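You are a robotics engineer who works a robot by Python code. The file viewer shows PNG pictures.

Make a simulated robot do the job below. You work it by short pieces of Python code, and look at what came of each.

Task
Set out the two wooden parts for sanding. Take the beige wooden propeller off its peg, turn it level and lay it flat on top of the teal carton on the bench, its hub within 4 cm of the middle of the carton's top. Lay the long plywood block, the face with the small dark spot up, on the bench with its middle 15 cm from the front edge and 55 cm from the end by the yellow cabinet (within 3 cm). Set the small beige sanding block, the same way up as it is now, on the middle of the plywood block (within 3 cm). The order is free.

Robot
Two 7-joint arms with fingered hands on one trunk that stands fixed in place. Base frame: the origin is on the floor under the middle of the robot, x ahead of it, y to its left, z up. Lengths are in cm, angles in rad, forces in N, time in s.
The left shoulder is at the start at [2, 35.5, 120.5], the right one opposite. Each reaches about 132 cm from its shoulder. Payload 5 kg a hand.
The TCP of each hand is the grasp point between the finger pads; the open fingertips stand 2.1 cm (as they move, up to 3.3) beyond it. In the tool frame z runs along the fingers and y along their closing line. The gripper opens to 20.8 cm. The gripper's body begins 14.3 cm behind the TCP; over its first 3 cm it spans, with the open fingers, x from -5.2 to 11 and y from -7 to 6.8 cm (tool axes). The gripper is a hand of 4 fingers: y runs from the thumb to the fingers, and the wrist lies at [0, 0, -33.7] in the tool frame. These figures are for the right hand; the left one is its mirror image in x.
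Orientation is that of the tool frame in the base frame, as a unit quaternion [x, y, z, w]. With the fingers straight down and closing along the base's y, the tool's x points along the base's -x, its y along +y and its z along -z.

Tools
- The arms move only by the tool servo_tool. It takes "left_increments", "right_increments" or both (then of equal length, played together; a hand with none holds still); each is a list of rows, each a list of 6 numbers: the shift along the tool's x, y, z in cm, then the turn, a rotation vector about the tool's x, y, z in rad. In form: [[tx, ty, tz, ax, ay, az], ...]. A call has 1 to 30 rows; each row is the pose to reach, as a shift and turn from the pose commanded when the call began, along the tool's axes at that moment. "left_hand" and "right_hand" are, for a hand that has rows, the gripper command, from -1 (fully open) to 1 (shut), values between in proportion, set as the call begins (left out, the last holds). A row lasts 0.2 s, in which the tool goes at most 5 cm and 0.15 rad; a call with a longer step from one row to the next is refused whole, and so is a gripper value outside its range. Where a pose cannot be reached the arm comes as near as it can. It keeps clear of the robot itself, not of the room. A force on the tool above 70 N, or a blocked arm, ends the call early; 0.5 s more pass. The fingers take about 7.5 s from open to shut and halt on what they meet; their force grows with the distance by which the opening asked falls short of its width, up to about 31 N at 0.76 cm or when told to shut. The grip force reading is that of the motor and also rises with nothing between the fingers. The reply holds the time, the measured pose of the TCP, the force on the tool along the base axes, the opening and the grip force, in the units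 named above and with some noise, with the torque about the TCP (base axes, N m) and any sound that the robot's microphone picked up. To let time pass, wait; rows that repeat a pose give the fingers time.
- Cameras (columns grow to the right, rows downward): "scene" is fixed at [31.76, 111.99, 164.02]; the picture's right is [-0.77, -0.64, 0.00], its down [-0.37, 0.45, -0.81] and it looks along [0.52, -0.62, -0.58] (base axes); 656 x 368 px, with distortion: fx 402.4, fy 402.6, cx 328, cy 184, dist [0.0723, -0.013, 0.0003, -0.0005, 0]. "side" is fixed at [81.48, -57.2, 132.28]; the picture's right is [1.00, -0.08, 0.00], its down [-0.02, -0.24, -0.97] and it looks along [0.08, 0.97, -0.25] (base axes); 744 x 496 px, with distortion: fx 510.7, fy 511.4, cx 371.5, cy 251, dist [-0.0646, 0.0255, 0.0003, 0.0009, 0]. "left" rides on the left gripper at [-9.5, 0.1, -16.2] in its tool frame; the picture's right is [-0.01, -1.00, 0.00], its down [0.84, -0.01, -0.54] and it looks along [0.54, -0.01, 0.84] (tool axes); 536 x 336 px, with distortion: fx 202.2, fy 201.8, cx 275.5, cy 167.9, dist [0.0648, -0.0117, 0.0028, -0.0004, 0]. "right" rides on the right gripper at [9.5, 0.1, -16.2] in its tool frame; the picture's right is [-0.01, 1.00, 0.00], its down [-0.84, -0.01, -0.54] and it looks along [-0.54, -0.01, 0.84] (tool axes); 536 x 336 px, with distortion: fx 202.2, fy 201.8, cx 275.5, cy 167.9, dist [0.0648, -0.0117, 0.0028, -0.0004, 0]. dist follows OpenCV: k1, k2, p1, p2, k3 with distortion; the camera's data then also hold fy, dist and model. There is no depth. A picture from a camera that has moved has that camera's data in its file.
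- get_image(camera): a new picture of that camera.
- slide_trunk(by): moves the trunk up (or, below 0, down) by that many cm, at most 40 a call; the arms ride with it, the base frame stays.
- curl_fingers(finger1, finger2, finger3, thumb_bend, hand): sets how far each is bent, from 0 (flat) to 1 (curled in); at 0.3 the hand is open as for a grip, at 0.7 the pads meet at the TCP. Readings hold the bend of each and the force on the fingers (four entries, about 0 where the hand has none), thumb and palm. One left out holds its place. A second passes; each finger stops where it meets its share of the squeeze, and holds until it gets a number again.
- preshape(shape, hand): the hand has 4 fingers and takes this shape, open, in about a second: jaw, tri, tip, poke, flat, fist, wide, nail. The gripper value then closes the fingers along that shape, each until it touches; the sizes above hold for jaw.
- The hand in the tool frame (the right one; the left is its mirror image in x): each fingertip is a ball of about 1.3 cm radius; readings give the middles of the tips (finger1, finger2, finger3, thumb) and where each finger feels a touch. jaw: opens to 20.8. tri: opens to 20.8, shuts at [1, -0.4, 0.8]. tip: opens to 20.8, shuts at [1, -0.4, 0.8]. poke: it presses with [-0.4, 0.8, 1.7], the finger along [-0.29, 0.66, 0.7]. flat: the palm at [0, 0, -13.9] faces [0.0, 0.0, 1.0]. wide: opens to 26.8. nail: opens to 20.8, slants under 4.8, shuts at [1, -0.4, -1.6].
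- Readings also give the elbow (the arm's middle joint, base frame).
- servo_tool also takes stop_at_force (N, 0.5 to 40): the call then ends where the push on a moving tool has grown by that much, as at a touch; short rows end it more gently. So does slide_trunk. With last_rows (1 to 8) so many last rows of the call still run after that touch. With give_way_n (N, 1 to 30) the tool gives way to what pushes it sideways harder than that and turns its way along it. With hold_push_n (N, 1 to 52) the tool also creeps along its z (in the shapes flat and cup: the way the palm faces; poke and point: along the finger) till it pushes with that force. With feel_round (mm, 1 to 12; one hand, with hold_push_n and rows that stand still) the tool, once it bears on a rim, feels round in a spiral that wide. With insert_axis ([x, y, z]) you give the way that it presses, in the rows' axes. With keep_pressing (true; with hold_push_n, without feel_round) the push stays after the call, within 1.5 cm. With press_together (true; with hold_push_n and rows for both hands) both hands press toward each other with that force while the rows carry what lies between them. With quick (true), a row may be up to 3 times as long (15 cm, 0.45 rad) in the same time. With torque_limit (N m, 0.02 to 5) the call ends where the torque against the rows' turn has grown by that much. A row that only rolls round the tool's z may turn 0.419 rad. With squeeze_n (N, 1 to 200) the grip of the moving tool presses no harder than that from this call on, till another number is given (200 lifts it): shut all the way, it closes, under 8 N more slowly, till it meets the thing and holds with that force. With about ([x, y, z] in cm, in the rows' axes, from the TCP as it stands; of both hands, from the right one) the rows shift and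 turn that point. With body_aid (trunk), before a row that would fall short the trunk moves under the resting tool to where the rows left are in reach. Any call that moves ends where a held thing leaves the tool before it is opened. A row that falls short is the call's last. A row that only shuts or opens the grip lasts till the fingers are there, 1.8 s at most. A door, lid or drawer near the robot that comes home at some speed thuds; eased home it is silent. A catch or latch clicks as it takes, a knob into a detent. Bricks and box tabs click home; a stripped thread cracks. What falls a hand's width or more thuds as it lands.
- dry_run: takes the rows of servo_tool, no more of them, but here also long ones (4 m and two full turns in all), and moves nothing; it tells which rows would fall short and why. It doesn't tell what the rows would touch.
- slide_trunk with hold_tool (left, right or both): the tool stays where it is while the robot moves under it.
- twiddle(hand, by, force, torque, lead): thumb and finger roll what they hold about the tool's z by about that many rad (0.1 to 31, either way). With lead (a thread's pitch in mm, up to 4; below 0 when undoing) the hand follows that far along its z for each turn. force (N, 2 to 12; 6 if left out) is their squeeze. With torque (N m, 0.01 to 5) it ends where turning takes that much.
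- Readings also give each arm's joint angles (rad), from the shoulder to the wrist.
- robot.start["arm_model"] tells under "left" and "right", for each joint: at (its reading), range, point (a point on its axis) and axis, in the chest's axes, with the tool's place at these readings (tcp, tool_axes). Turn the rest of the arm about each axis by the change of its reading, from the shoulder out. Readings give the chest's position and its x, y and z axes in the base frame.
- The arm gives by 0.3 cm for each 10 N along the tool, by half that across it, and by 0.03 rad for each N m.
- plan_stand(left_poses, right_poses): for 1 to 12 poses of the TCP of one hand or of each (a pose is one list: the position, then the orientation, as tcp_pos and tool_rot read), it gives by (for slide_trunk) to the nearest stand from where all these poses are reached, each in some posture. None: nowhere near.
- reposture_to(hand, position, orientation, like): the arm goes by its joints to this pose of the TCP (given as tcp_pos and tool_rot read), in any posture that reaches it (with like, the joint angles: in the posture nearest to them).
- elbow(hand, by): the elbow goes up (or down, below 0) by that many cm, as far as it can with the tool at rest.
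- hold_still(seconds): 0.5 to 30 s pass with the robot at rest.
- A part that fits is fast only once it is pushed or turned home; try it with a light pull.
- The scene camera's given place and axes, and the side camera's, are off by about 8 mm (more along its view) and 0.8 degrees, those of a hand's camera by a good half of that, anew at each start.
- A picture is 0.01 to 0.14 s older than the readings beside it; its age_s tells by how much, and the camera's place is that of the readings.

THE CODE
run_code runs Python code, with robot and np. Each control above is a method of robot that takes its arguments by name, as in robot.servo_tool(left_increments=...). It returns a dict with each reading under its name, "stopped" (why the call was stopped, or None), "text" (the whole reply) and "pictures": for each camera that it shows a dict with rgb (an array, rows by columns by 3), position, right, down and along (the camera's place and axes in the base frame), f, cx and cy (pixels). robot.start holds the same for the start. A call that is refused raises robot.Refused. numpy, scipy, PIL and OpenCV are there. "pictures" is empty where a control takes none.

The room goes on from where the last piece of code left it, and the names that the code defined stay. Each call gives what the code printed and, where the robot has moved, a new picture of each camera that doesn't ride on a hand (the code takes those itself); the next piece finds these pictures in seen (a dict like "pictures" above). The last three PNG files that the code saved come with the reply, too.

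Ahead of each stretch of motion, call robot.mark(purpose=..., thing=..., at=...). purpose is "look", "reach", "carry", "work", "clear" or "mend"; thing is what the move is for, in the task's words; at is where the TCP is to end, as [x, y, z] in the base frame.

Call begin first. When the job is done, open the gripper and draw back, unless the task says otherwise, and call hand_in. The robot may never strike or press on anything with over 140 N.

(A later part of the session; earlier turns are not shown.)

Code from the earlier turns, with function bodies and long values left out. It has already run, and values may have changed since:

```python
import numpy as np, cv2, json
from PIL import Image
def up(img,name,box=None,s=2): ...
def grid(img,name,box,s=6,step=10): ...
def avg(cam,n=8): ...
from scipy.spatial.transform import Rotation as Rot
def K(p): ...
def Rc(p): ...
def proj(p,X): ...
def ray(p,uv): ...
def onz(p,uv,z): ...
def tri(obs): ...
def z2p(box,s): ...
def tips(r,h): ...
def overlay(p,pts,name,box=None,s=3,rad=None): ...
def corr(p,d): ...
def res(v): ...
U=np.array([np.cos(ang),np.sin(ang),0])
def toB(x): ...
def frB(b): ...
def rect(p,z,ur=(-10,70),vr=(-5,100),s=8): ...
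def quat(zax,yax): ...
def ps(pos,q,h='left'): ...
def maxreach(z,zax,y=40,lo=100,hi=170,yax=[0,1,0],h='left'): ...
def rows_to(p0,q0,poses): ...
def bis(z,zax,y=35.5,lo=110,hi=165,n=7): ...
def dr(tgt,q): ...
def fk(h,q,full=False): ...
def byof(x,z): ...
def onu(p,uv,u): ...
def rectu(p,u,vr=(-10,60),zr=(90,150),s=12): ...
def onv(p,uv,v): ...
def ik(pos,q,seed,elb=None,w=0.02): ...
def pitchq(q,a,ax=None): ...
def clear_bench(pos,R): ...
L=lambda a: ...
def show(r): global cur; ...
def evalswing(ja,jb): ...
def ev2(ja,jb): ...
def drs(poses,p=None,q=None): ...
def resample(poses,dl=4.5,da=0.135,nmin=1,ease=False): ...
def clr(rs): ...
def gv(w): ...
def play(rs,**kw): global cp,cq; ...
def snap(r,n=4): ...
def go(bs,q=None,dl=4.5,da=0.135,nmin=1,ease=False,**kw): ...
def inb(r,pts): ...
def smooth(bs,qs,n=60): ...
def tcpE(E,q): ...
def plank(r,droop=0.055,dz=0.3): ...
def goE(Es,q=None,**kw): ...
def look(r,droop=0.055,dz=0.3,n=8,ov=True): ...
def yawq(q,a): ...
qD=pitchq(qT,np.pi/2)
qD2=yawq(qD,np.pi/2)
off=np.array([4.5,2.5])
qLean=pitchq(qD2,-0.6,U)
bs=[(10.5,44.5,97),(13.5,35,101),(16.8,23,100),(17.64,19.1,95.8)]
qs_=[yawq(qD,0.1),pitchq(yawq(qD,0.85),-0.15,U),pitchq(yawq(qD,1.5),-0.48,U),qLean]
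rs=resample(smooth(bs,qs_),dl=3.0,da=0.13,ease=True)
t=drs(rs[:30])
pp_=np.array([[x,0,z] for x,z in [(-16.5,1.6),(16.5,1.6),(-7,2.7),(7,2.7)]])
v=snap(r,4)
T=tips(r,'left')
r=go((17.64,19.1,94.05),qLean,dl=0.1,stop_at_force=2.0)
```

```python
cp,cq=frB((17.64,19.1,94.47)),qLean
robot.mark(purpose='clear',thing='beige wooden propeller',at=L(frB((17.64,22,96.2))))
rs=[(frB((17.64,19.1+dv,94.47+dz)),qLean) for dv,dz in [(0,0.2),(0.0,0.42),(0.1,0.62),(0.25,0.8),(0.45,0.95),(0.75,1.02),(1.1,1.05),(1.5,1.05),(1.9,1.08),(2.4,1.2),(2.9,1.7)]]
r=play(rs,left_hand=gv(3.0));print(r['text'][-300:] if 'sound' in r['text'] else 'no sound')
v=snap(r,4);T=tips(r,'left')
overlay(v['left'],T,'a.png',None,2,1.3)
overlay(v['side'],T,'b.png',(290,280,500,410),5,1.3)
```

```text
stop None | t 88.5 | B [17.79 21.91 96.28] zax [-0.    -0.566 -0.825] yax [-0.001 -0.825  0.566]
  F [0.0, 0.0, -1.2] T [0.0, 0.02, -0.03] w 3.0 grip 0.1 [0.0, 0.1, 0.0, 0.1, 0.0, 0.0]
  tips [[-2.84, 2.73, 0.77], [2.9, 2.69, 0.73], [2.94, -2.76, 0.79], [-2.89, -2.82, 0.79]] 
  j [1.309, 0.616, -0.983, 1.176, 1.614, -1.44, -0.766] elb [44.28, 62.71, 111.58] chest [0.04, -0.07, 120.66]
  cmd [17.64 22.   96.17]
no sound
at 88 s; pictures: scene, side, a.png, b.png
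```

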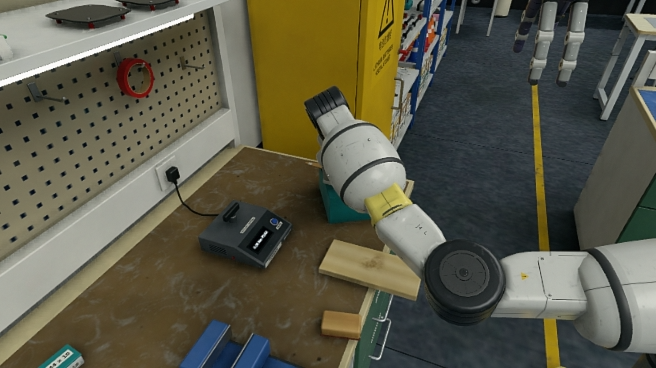

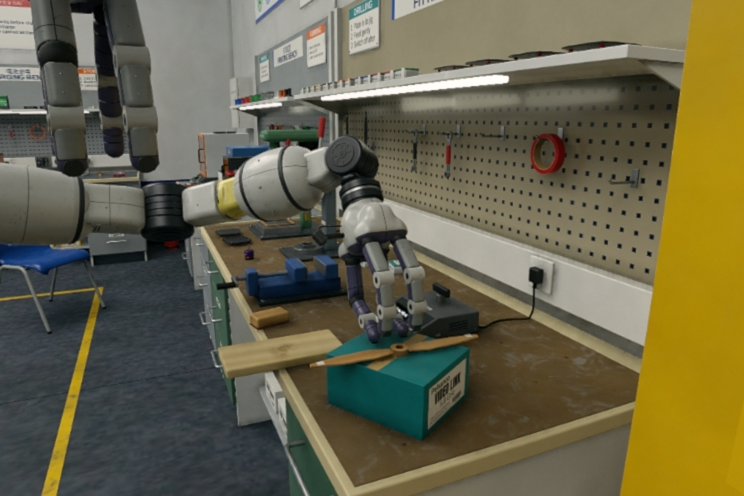

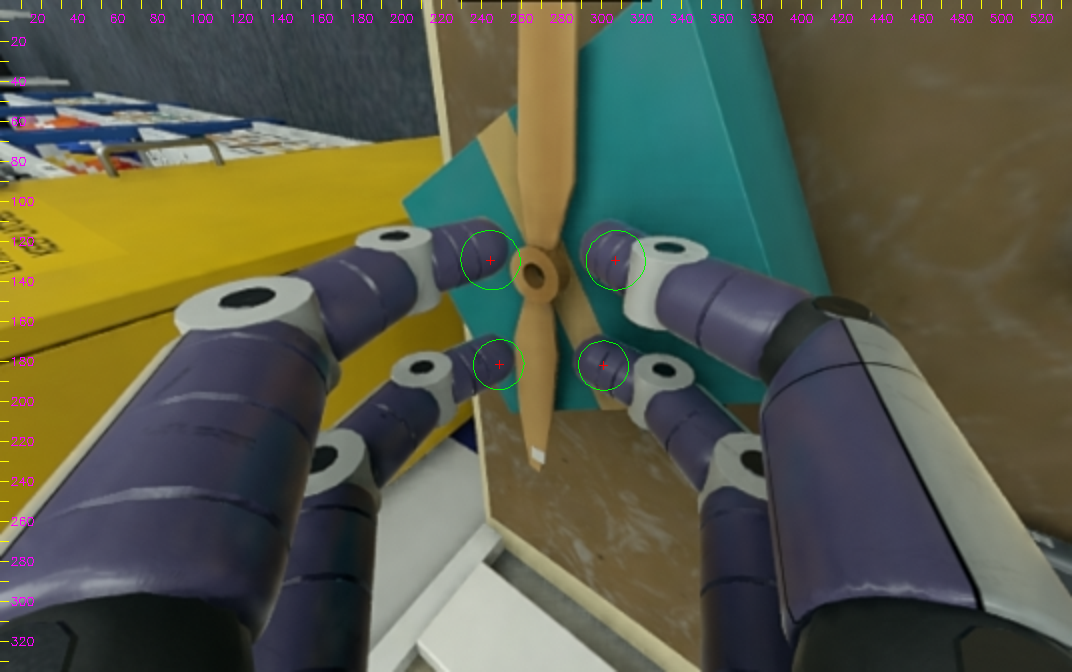

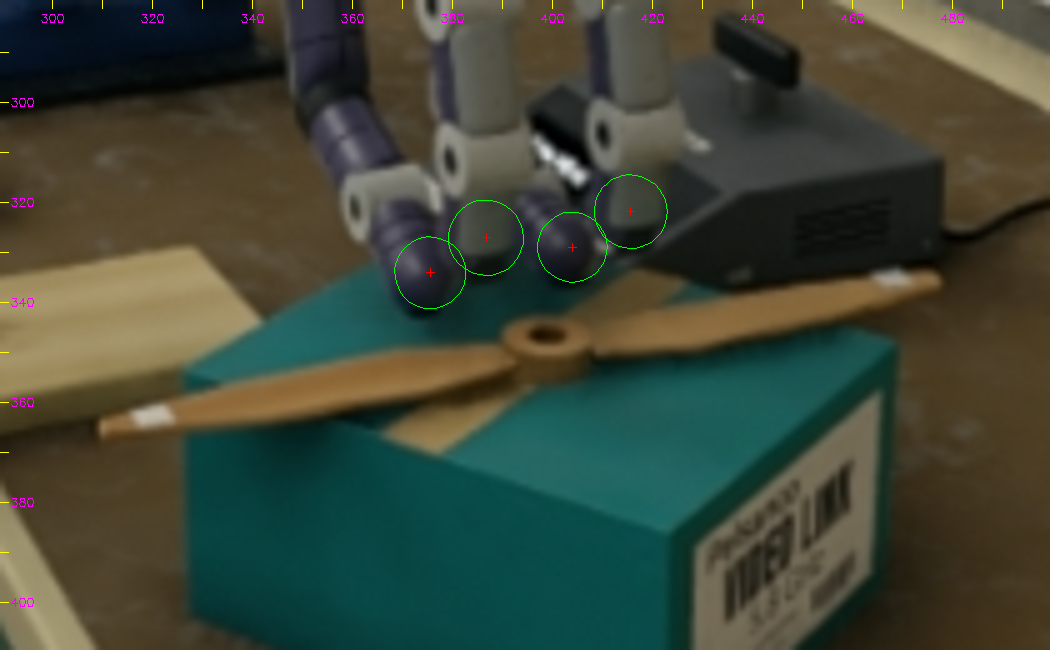

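```python
x,e=tri([(v['side'],z2p((290,280),5)(547,334)),(v['left'],np.array([266.5,137])+off)]);print('hub top',toB(x).round(2),e)
bs=[(16.5,26,100.5),(10,37,101),(4.5,44.8,95),(3.2,45.9,87)]
qs_=[pitchq(qD2,-0.48,U),pitchq(qD2,-0.2,U),qD2,qD2]
rs=resample(smooth(bs,qs_),dl=3.0,nmin=21);t=drs(rs);print(len(rs),t);assert 'every row' in t
robot.mark(purpose='reach',thing='long plywood block',at=L(frB((3.2,45.9,84.3))))
r=play(rs,left_hand=gv(14.5))
v=snap(r,4);T=tips(r,'left')
overlay(v['left'],T,'a.png',None,2,1.3)
overlay(v['side'],T,'b.png',(200,270,370,400),6,1.3)
Image.fromarray(np.hstack([rect(v[c],83.8,(-15,25),(22,70),10) for c in ['scene','side','right']])).save('c.png')
```

```text
hub top [17.4  19.18 93.12] [array([ 0.1, -0.1]), array([ 0.1, -0.2])]
21 every row is in reach
stop None | t 93.1 | B [ 3.09 45.67 87.08] zax [-0.002  0.    -1.   ] yax [ 0. -1. -0.]
  F [0.1, 0.2, 0.8] T [0.0, 0.02, 0.0] w 13.98 grip 0.1 [0.0, 0.0, 0.0, 0.0, 0.0, 0.0]
  tips [[-2.93, 8.52, 0.71], [2.94, 8.56, 0.77], [2.94, -8.56, 0.92], [-2.83, -8.46, 0.85]] 
  j [1.309, 0.927, -1.203, 1.693, 1.435, -1.744, -0.513] elb [34.44, 74.2, 113.28] chest [0.05, -0.06, 120.67]
  cmd [ 3.2 45.9 87. ]
at 93 s; pictures: scene, side, a.png, b.png, c.png
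```

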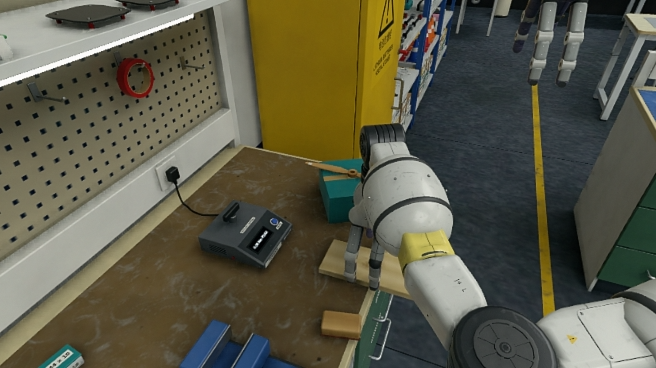

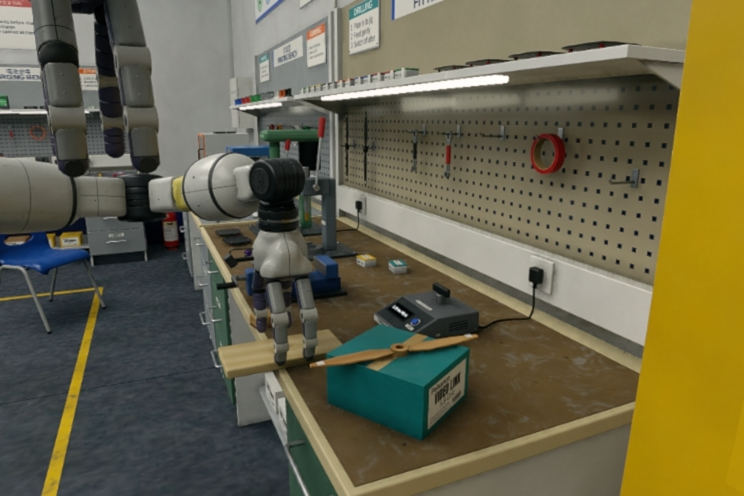

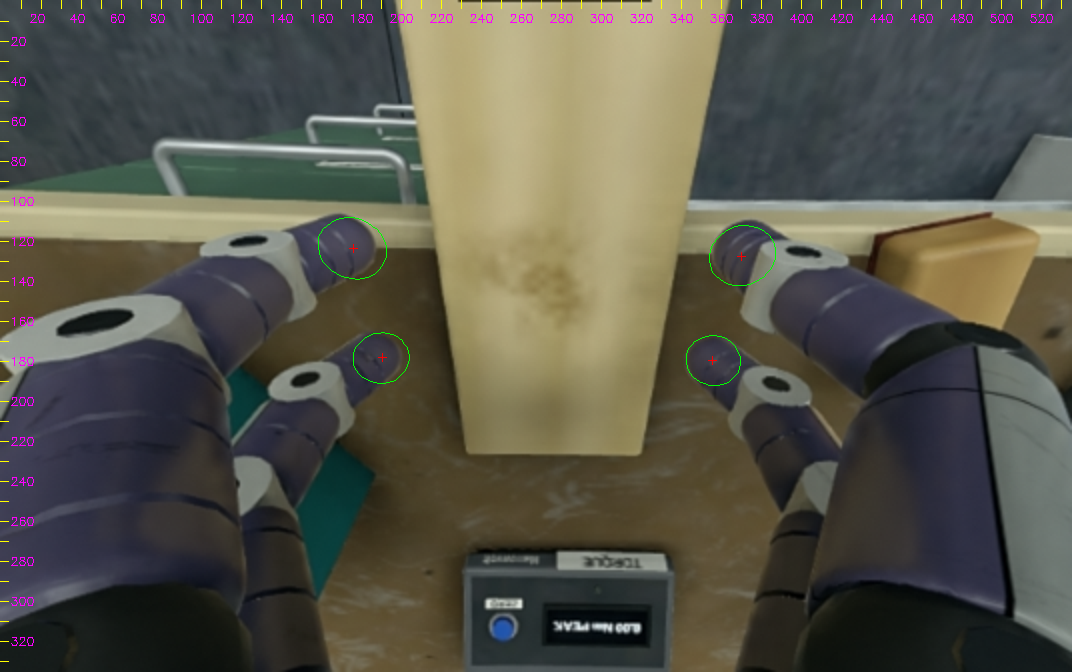

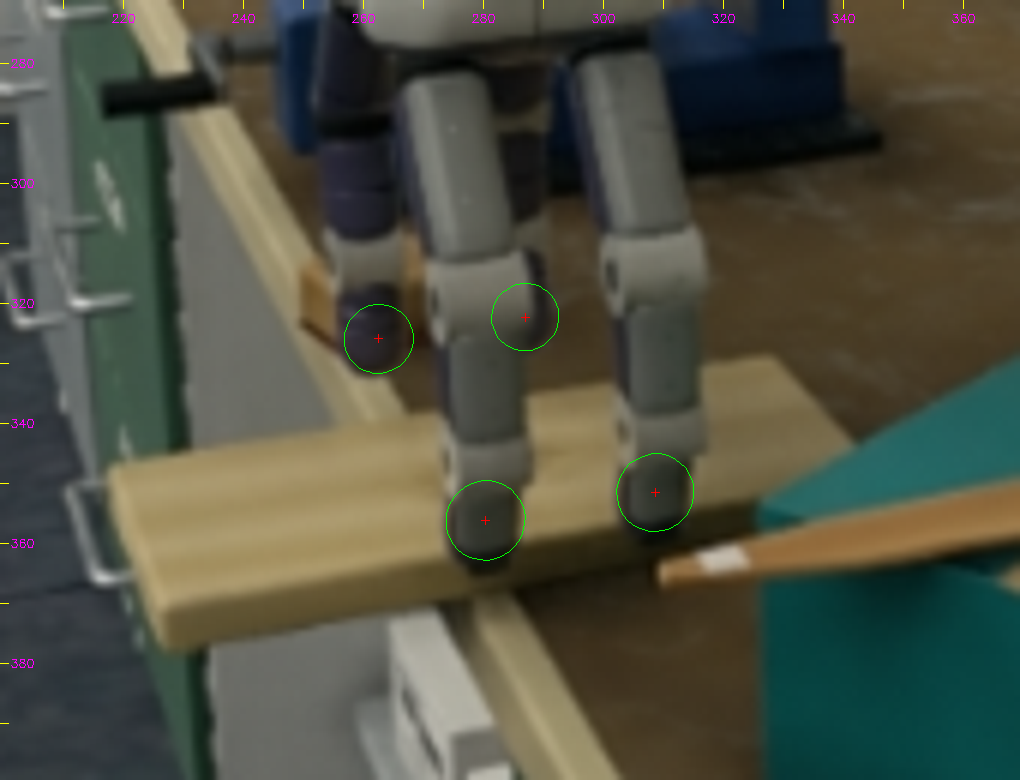

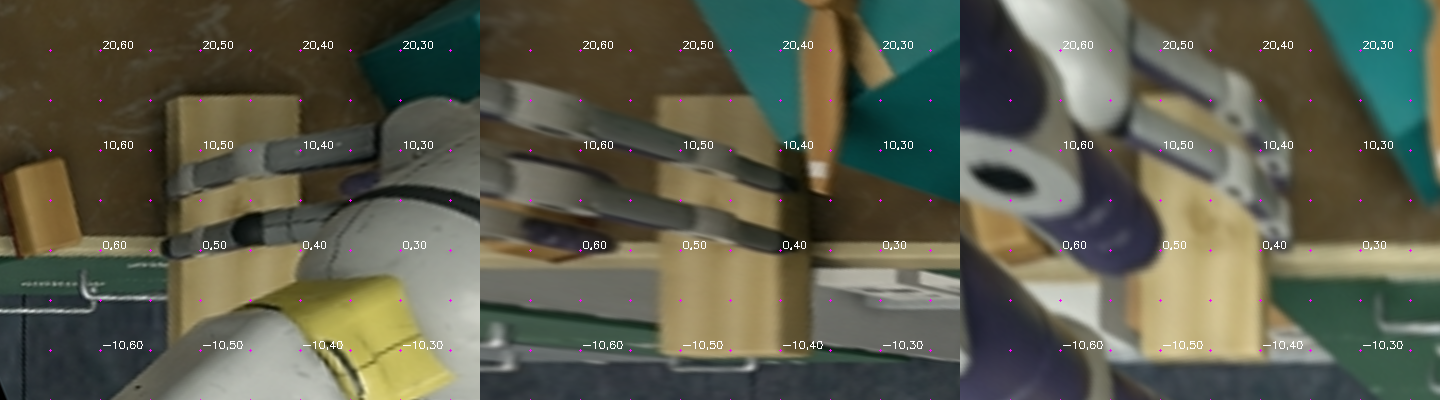

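```python
r=go([(3.2,46.25,85.2),(3.2,46.25,84.15)],qD2,dl=0.35,stop_at_force=3,left_hand=gv(13.6))
zc=84.15
if r['stopped']:
    zc=toB(cp)[2]-0.1;cp,cq=frB((3.2,46.25,zc)),qD2;zc+=0.1
r=go((3.2,46.25,zc),qD2,nmin=6,left_hand=1.0,squeeze_n=14)
v=snap(r,4);T=tips(r,'left')
overlay(v['left'],T,'a.png',None,2,1.3)
overlay(v['side'],T,'b.png',(200,290,370,400),6,1.3)
```

```text
STOPPED stopped in row 9 (left hand): the force on the tool changed by as much as was asked; the commanded pose now lies on the row's line, as far along as the tool got
stop stopped in row 9 (left hand): the force on the tool changed by as much as was asked; the commanded pose now lies on the row's line, as far along as the tool got | t 95.7 | B [ 3.2  46.22 84.35] zax [ 0.  0. -1.] yax [ 0.002 -1.     0.   ]
  F [-0.1, -0.2, 1.7] T [0.06, 0.03, 0.02] w 13.56 grip 0.2 [0.1, 0.1, 0.9, 0.0, 0.0, 0.0]
  tips [[-2.91, 7.97, 0.84], [2.93, 8.12, 0.94], [2.93, -8.13, 0.91], [-2.9, -8.03, 0.86]] 
  j [1.274, 0.934, -1.21, 1.695, 1.41, -1.709, -0.522] elb [34.15, 74.29, 111.95] chest [0.04, -0.07, 120.67]
  cmd [ 3.2  46.22 84.35]
stop None | t 98.8 | B [ 3.22 46.31 84.45] zax [-0.    -0.002 -1.   ] yax [ 0.002 -1.     0.002]
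  F [0.0, -0.1, -0.4] T [0.03, 0.02, 0.01] w 11.54 grip 14.6 [11.8, 11.8, 11.4, 0.1, 12.2, 0.0]
  tips [[-2.85, 6.76, 0.78], [2.89, 6.78, 0.79], [2.97, -7.19, 1.0], [-2.89, -7.13, 0.83]] 
  j [1.274, 0.934, -1.208, 1.693, 1.412, -1.71, -0.522] elb [34.15, 74.29, 111.95] chest [0.06, -0.05, 120.67]
  cmd [ 3.2  46.25 84.35]
at 99 s; pictures: scene, side, a.png, b.png
```

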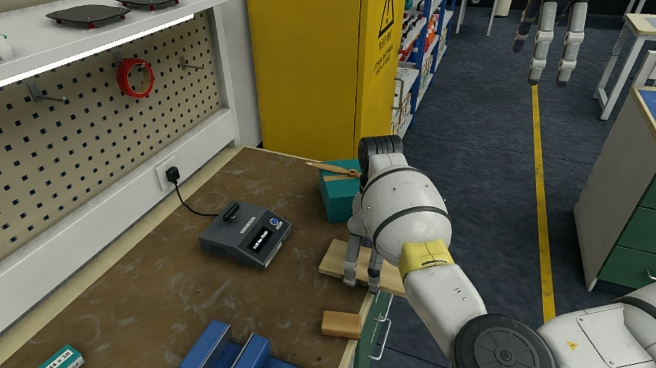

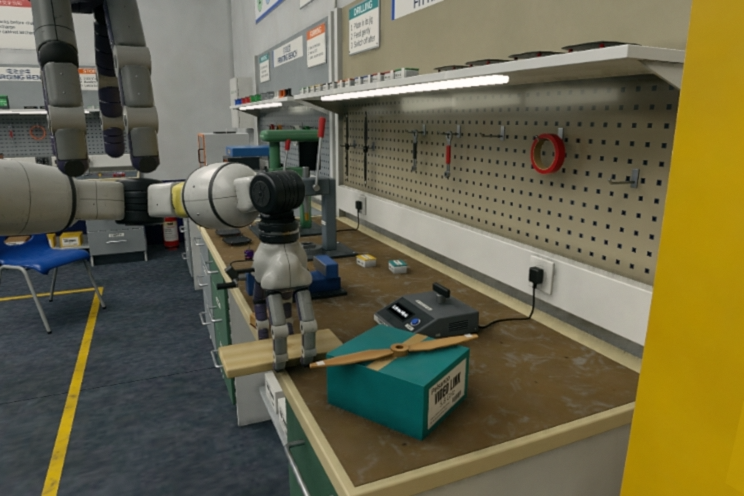

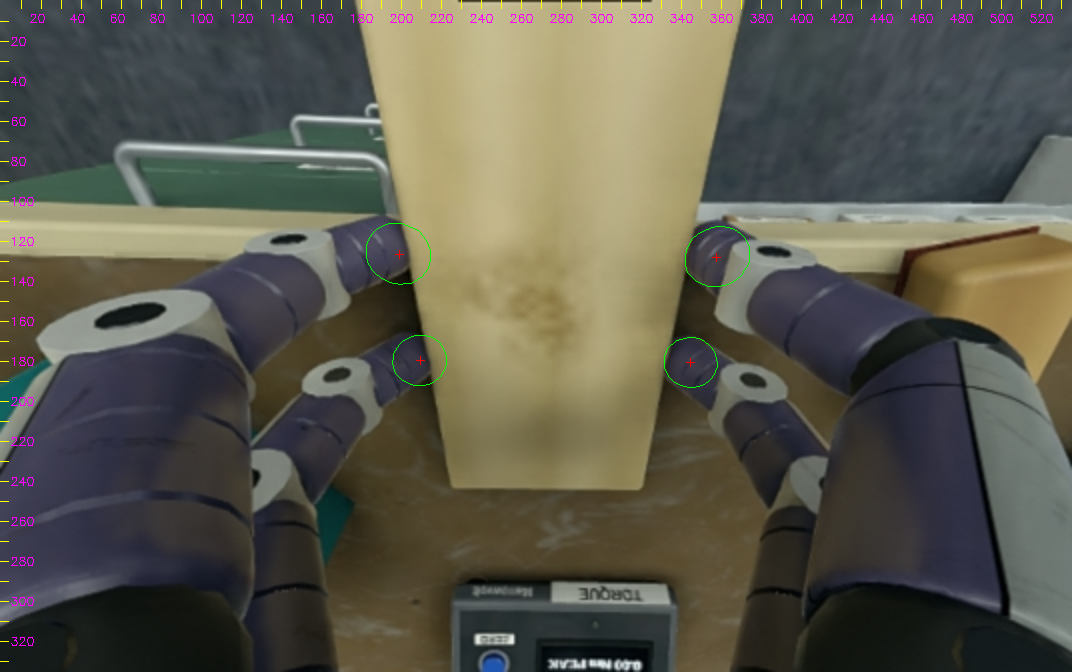

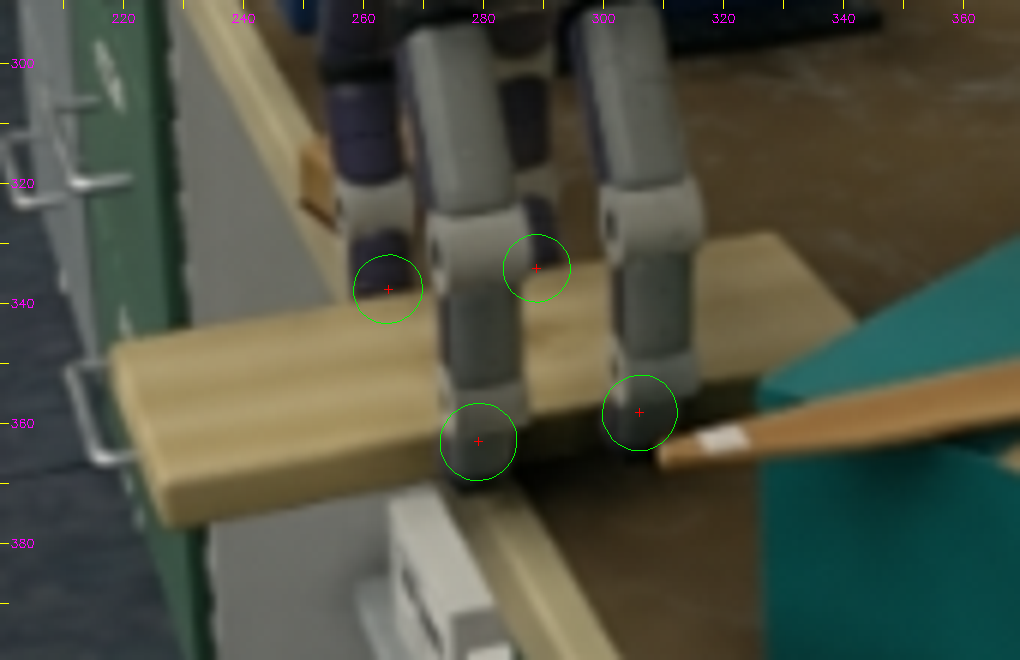

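```python
qP=yawq(qD2,np.radians(9))
bs=[(4.0,46.5,85.6),(10.5,50,86.0),(14.7,54.1,85.8),(15.1,54.5,85.1)]
qs_=[qD2,yawq(qD2,0.09),qP,qP]
rs=resample(smooth(bs,qs_),dl=1.8,ease=True);t=drs(rs);print(len(rs),t);assert 'every row' in t
robot.mark(purpose='carry',thing='long plywood block',at=L(frB((15.1,54.5,84.35))))
r=play(rs)
if not r['stopped']: r=go((15.1,54.5,84.3),qP,dl=0.2,stop_at_force=4)
v=snap(r,4);T=tips(r,'left')
overlay(v['left'],T,'a.png',None,2,1.3)
Image.fromarray(np.hstack([rect(v[c],83.8,(-5,35),(36,76),11) for c in ['scene','side','right']])).save('c.png')
```

```text
14 every row is in reach
stop None | t 102.8 | B [15.16 54.5  85.2 ] zax [ 0.006 -0.005 -1.   ] yax [ 0.152 -0.988  0.005]
  F [1.1, -0.3, -3.9] T [0.05, -0.02, -0.01] w 11.53 grip 13.7 [11.8, 11.6, 11.4, 0.0, 12.2, 0.0]
  tips [[-2.85, 6.76, 0.78], [2.89, 6.78, 0.79], [2.97, -7.19, 1.0], [-2.89, -7.13, 0.83]] 
  j [1.319, 0.899, -1.197, 1.344, 1.377, -1.7, -0.682] elb [35.48, 73.35, 113.42] chest [0.06, -0.04, 120.67]
  cmd [15.1 54.5 85.1]
stop None | t 104.1 | B [15.13 54.41 84.53] zax [ 0.006 -0.005 -1.   ] yax [ 0.152 -0.988  0.005]
  F [-1.4, -0.7, -3.3] T [0.01, -0.06, -0.01] w 11.53 grip 14.0 [11.8, 11.6, 11.4, 0.0, 12.1, 0.1]
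  tips [[-2.85, 6.76, 0.78], [2.89, 6.78, 0.79], [2.97, -7.19, 1.0], [-2.89, -7.13, 0.83]] 
  j [1.311, 0.899, -1.197, 1.344, 1.375, -1.691, -0.682] elb [35.76, 73.13, 113.37] chest [0.06, -0.05, 120.67]
  cmd [15.1 54.5 84.3]
at 104 s; pictures: scene, side, a.png, c.png
```

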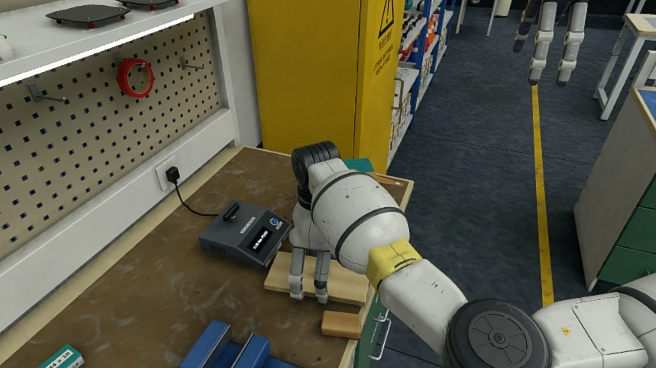

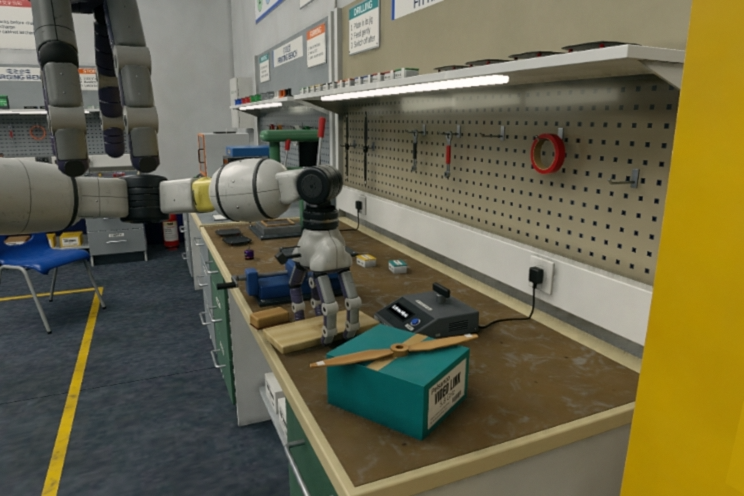

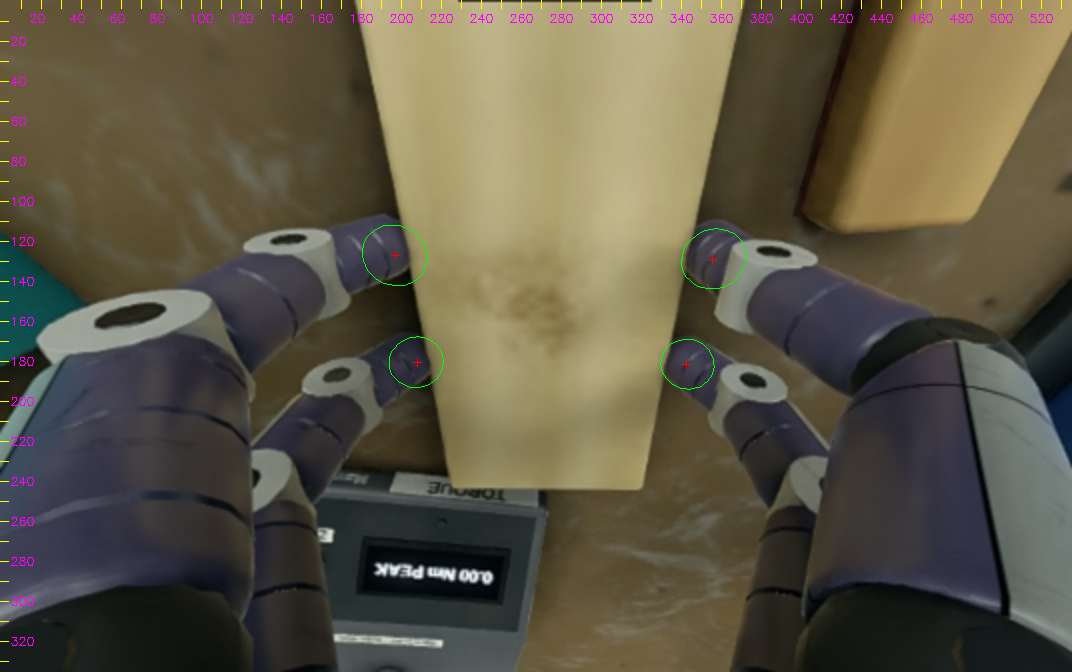

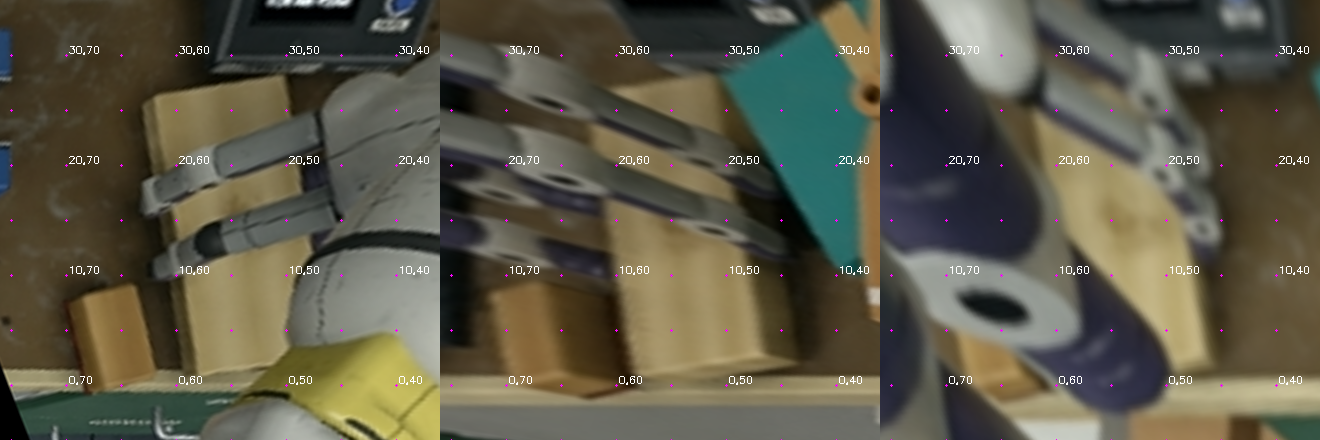

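```python
r=go((15.1,54.5,84.17),qP,nmin=1)
robot.mark(purpose='clear',thing='long plywood block',at=L(frB((15.1,54.5,88))))
rs=[(frB((15.1,54.5,z)),qP) for z in [84.2,84.22,84.3,84.8,86.2,88]]
r=play(rs,left_hand=gv(13.2))
qS=yawq(qD2,np.radians(14))
rs=resample(smooth([(12,57.5,90.3),(6.5,63.5,90.3),(4.25,65.8,88.2)],[qP,qS,qS]),dl=2.0,nmin=13)
robot.mark(purpose='reach',thing='small beige sanding block',at=L(frB((4.25,65.8,84.6))))
r=play(rs,left_hand=gv(5.8))
v=snap(r,4);T=tips(r,'left')
overlay(v['left'],T,'a.png',None,2,1.3)
Image.fromarray(np.hstack([rect(v[c],83.8,(-5,35),(36,76),11) for c in ['scene','side','right']])).save('c.png')
```

```text
stop None | t 104.5 | B [14.99 54.31 84.32] zax [ 0.004 -0.004 -1.   ] yax [ 0.152 -0.988  0.005]
  F [0.9, -0.2, -1.3] T [0.0, 0.14, -0.02] w 11.49 grip 13.8 [12.1, 11.9, 12.3, 0.0, 12.4, 0.0]
  tips [[-2.85, 6.76, 0.78], [2.89, 6.78, 0.79], [2.97, -7.19, 1.0], [-2.89, -7.13, 0.83]] 
  j [1.309, 0.897, -1.197, 1.342, 1.374, -1.691, -0.684] elb [35.53, 73.13, 112.59] chest [0.05, -0.05, 120.67]
  cmd [15.1  54.5  84.17]
stop None | t 106.8 | B [15.09 54.49 87.98] zax [ 0.006 -0.005 -1.   ] yax [ 0.152 -0.988  0.005]
  F [0.1, -0.4, 0.0] T [-0.04, 0.02, 0.01] w 13.3 grip 0.1 [0.0, 0.1, 0.0, 0.0, 0.0, 0.1]
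  tips [[-2.85, 7.89, 0.87], [2.98, 7.89, 0.95], [2.93, -7.9, 0.86], [-2.87, -7.96, 0.76]] 
  j [1.342, 0.901, -1.178, 1.351, 1.382, -1.738, -0.679] elb [35.62, 73.25, 113.97] chest [0.05, -0.05, 120.67]
  cmd [15.1 54.5 88. ]
stop None | t 109.9 | B [ 4.27 65.75 88.35] zax [ 0.004 -0.004 -1.   ] yax [ 0.242 -0.97   0.005]
  F [-0.3, -0.8, -0.1] T [-0.03, 0.02, 0.03] w 5.9 grip 0.0 [0.1, 0.1, 0.0, 0.1, 0.0, 0.0]
  tips [[-2.9, 4.25, 0.82], [2.91, 4.19, 0.75], [2.94, -4.24, 0.86], [-2.9, -4.2, 0.79]] 
  j [1.25, 1.213, -1.133, 1.686, 1.477, -1.712, -0.553] elb [22.54, 82.0, 115.56] chest [-0.04, -0.04, 120.67]
  cmd [ 4.25 65.8  88.2 ]
at 110 s; pictures: scene, side, a.png, c.png
```

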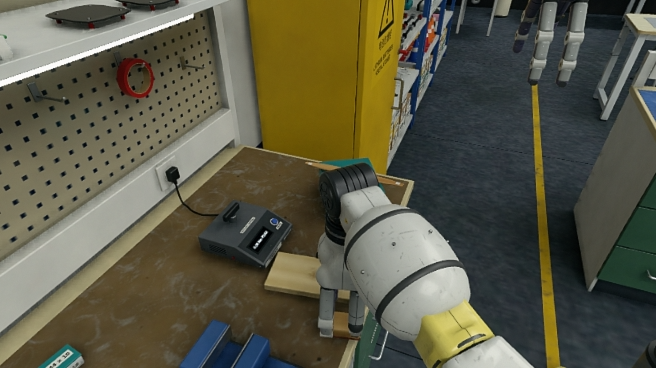

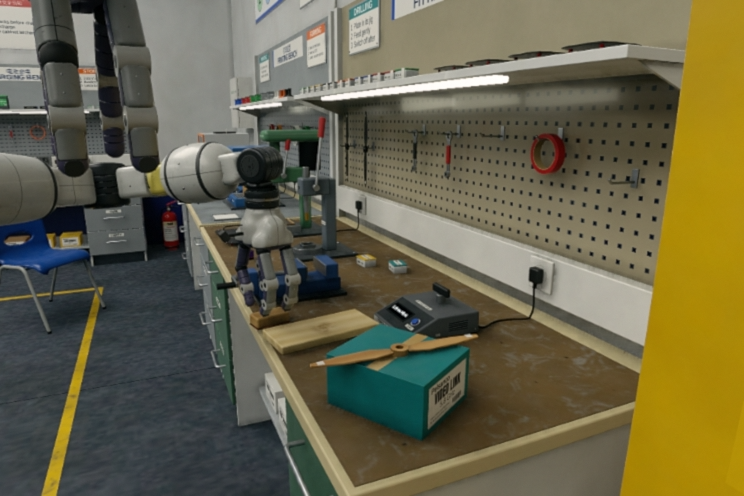

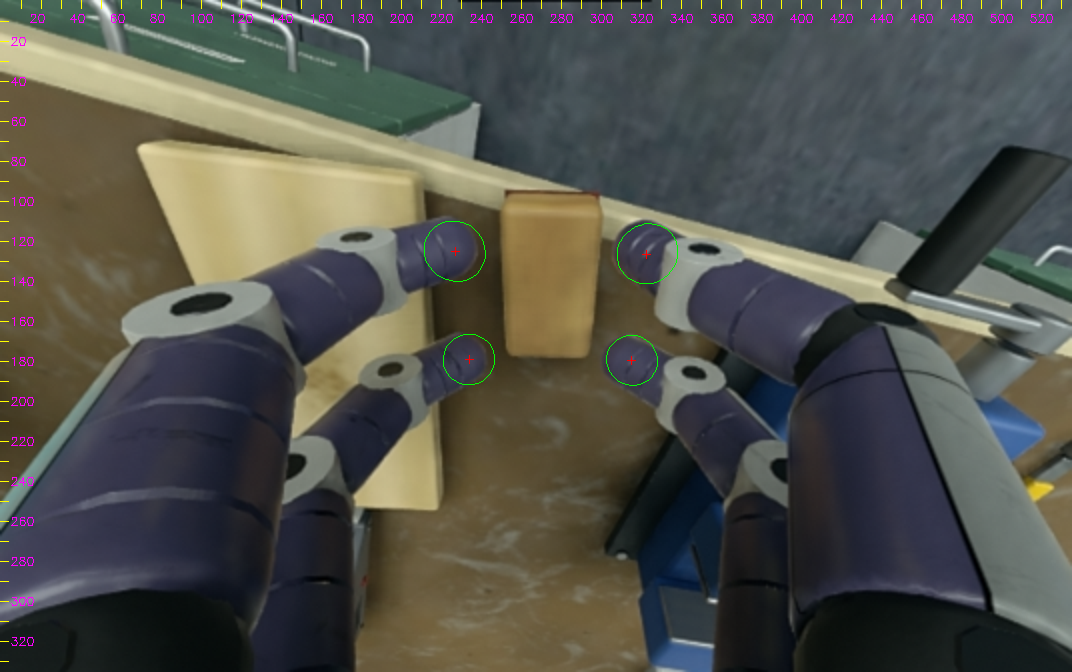

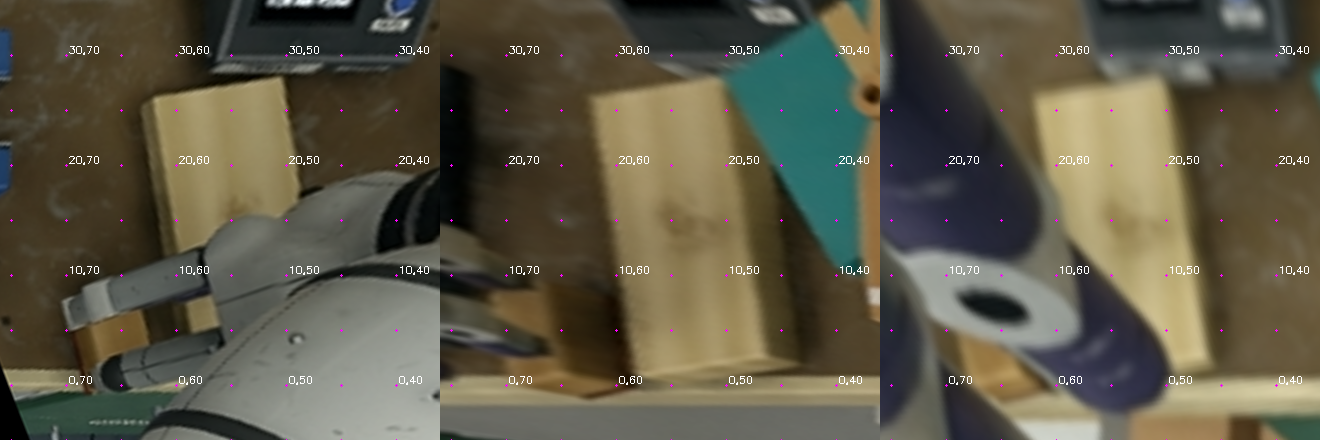

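```python
r=go([(4.2,66.05,87.0),(4.2,66.05,84.55)],qS,dl=0.5,stop_at_force=4)
assert not r['stopped']
r=go((4.2,66.05,84.55),qS,nmin=3,left_hand=1.0,squeeze_n=9)
v=snap(r,4);T=tips(r,'left')
overlay(v['left'],T,'a.png',None,2,1.3)
```

```text
stop None | t 112.2 | B [ 4.15 65.97 84.76] zax [ 0.002 -0.002 -1.   ] yax [ 0.242 -0.97   0.002]
  F [-0.1, 0.9, -0.9] T [0.02, 0.02, -0.01] w 5.9 grip 0.1 [0.0, 0.0, 0.1, 0.0, 0.0, 0.0]
  tips [[-2.9, 4.25, 0.82], [2.91, 4.19, 0.75], [2.94, -4.24, 0.86], [-2.9, -4.2, 0.79]] 
  j [1.222, 1.222, -1.171, 1.686, 1.463, -1.651, -0.557] elb [21.71, 82.15, 115.05] chest [-0.06, -0.03, 120.69]
  cmd [ 4.2  66.05 84.55]
stop None | t 113.7 | B [ 4.16 65.97 84.76] zax [-0.    -0.004 -1.   ] yax [ 0.242 -0.97   0.004]
  F [1.1, -0.4, 0.6] T [0.01, -0.01, -0.01] w 4.56 grip 8.6 [8.3, 8.0, 7.0, 0.0, 9.1, 0.0]
  tips [[-2.85, 3.64, 0.73], [2.87, 3.62, 0.82], [2.95, -3.57, 0.78], [-2.89, -3.33, 0.81]] 
  j [1.222, 1.222, -1.173, 1.686, 1.464, -1.649, -0.559] elb [21.71, 82.15, 115.05] chest [-0.05, -0.03, 120.69]
  cmd [ 4.2  66.05 84.55]
at 114 s; pictures: scene, side, a.png
```

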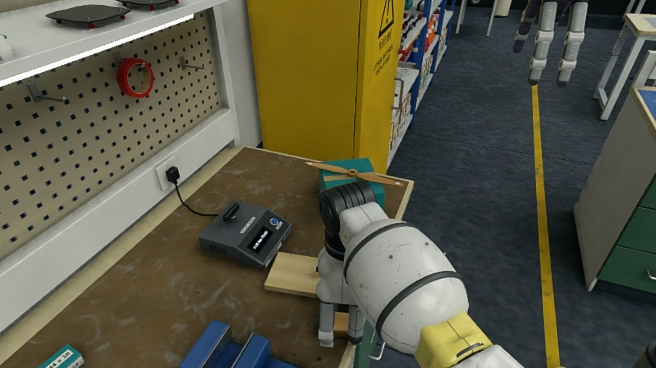

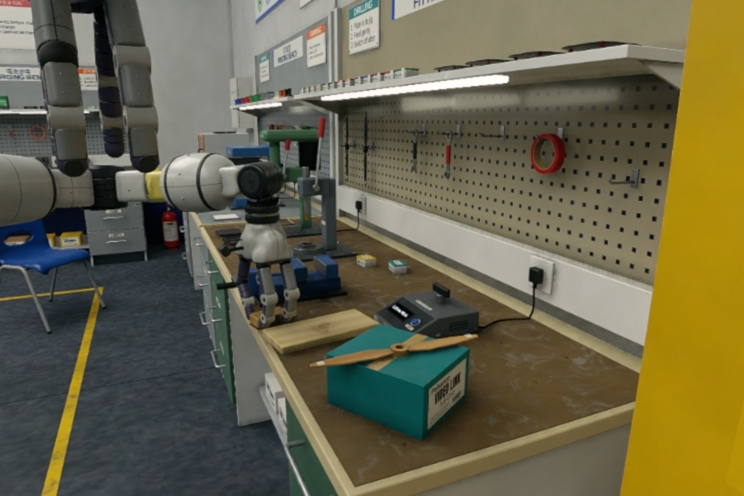

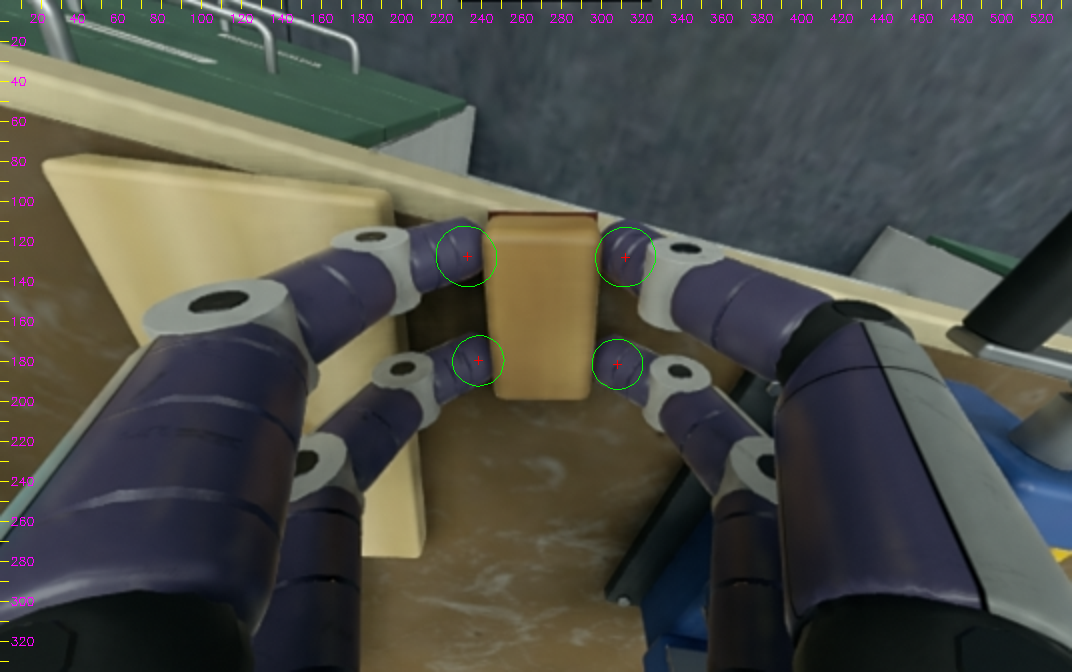

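```python
bs=[(4.4,65.9,87.5),(7.5,62.5,90),(12.8,56.3,89.7),(14.45,54.55,87.1)]
rs=resample(smooth(bs,[qS,qS,qP,qP]),dl=2.4,ease=True);t=drs(rs);print(len(rs),t);assert 'every row' in t
robot.mark(purpose='carry',thing='small beige sanding block',at=L(frB((14.45,54.55,86.3))))
r=play(rs)
if not r['stopped']: r=go((14.45,54.55,86.15),qP,dl=0.2,stop_at_force=2.5)
v=snap(r,4);T=tips(r,'left')
overlay(v['left'],T,'a.png',None,2,1.3)
overlay(v['side'],T,'b.png',(240,270,410,380),6,1.3)
```

```text
13 every row is in reach
stop None | t 116.7 | B [14.5  54.51 87.27] zax [-0.    -0.002 -1.   ] yax [ 0.159 -0.987  0.002]
  F [-0.2, 0.5, 0.1] T [0.04, 0.03, 0.0] w 4.56 grip 9.4 [8.2, 8.0, 7.0, 0.0, 9.1, 0.0]
  tips [[-2.85, 3.64, 0.73], [2.87, 3.62, 0.82], [2.95, -3.57, 0.78], [-2.89, -3.33, 0.81]] 
  j [1.333, 0.906, -1.183, 1.365, 1.388, -1.731, -0.667] elb [35.4, 73.33, 113.89] chest [0.04, -0.09, 120.63]
  cmd [14.45 54.55 87.1 ]
STOPPED stopped in row 5 (left hand): the force on the tool changed by as much as was asked; the commanded pose now lies on the row's line, as far along as the tool got
stop stopped in row 5 (left hand): the force on the tool changed by as much as was asked; the commanded pose now lies on the row's line, as far along as the tool got | t 118.3 | B [14.42 54.54 86.72] zax [ 0.002 -0.004 -1.   ] yax [ 0.159 -0.987  0.004]
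  F [0.6, -0.1, 0.1] T [-0.06, 0.06, 0.03] w 4.59 grip 8.9 [8.5, 7.9, 6.9, 0.0, 9.1, 0.0]
  tips [[-2.85, 3.64, 0.73], [2.87, 3.62, 0.82], [2.95, -3.57, 0.78], [-2.89, -3.33, 0.81]] 
  j [1.326, 0.908, -1.182, 1.368, 1.384, -1.724, -0.665] elb [35.44, 73.74, 113.76] chest [0.03, -0.08, 120.63]
  cmd [14.42 54.54 86.72]
at 118 s; pictures: scene, side, a.png, b.png
```

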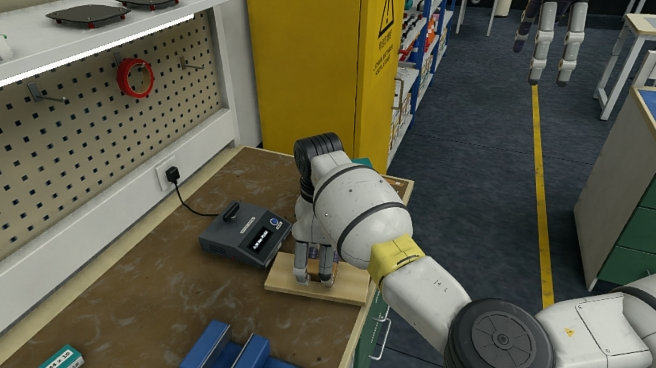

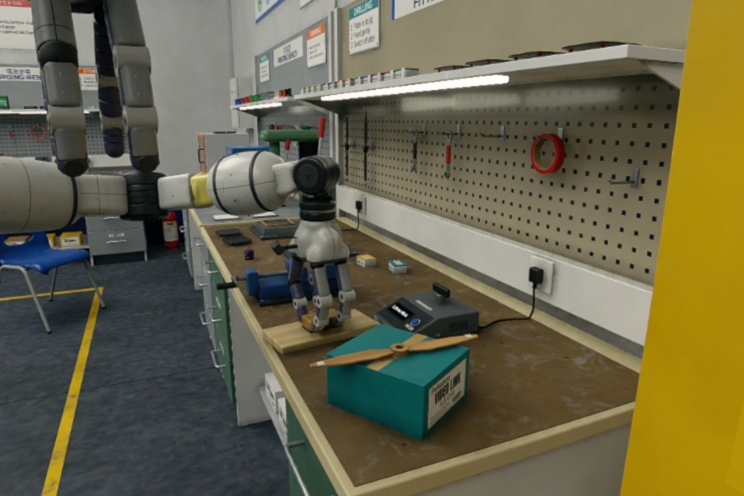

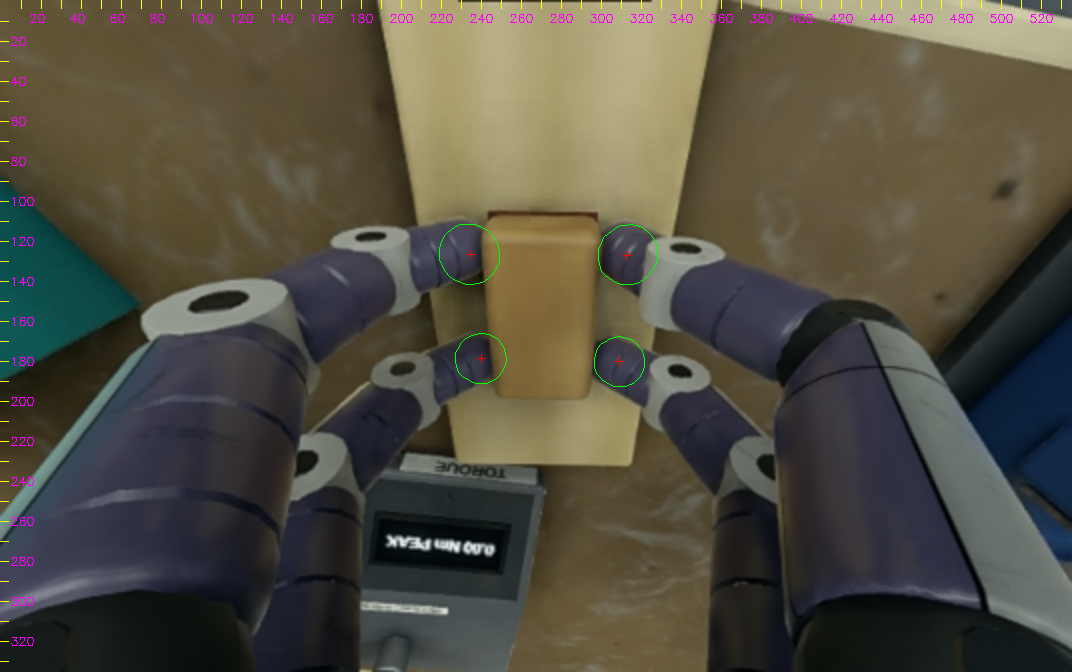

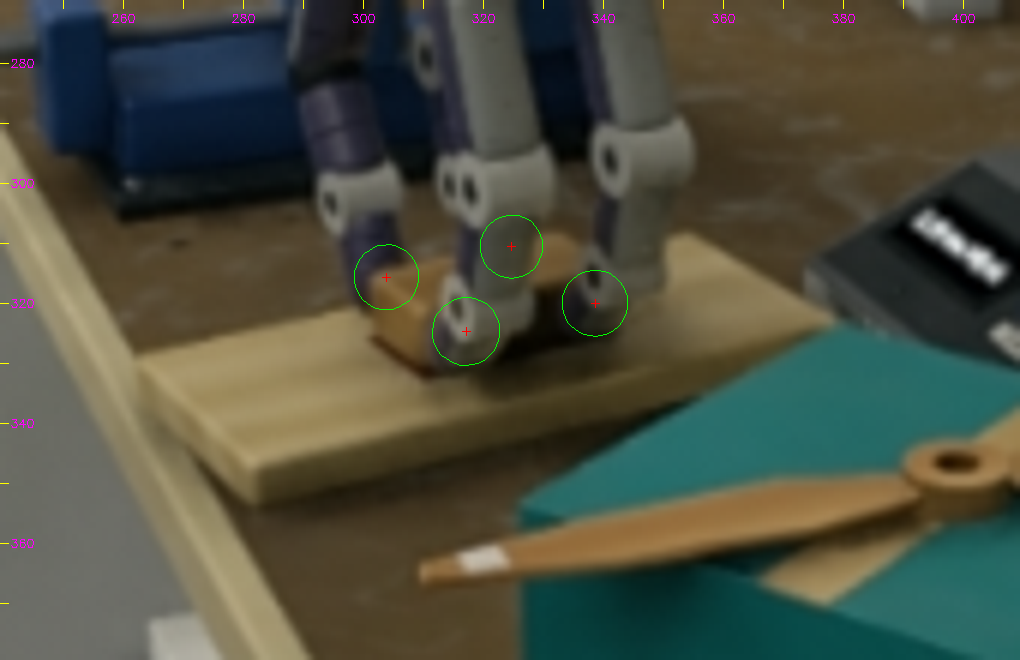

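```python
cp,cq=frB((14.45,54.55,86.55)),qP
head=[(frB((14.45,54.55,z)),qP) for z in [86.55,86.57,86.6,86.8,87.6,89.2]]
save=(cp,cq);cp,cq=head[-1]
tl=resample(smooth([(13.5,55,95),(7,58,103),(-4,63,108)],[qP]*3),dl=2.2);cp,cq=save
rs=head+tl;t=drs(rs);print(len(rs),t);assert 'every row' in t
robot.mark(purpose='clear',thing='small beige sanding block',at=L(rs[-1][0]))
r=play(rs,left_hand=-1.0)
v=snap(r,8)
Image.fromarray(np.hstack([rect(v[c],83.85,(-5,35),(36,76),11) for c in ['scene','side','right']])).save('a.png')
Image.fromarray(np.hstack([rect(v[c],92.5,(-3,37),(0,40),11) for c in ['scene','side','right']])).save('b.png')
up(v['left']['rgb'],'c.png',s=2)
```

```text
20 every row is in reach
stop None | t 124.4 | B [ -4.09  63.11 108.08] zax [ 0.012 -0.005 -1.   ] yax [ 0.157 -0.988  0.007]
  F [0.2, -0.1, 0.9] T [-0.01, 0.0, 0.0] w 20.68 grip 0.1 [0.2, 0.0, 0.1, 0.1, 0.0, 0.0]
  tips [[-2.9, 11.67, 0.74], [2.95, 11.72, 0.81], [2.94, -11.71, 0.79], [-2.84, -11.69, 0.81]] 
  j [1.621, 1.236, -1.197, 1.834, 1.696, -1.962, -0.454] elb [21.95, 82.52, 122.96] chest [0.05, -0.09, 120.65]
  cmd [ -4.  63. 108.]
at 124 s; pictures: scene, side, a.png, b.png, c.png
```

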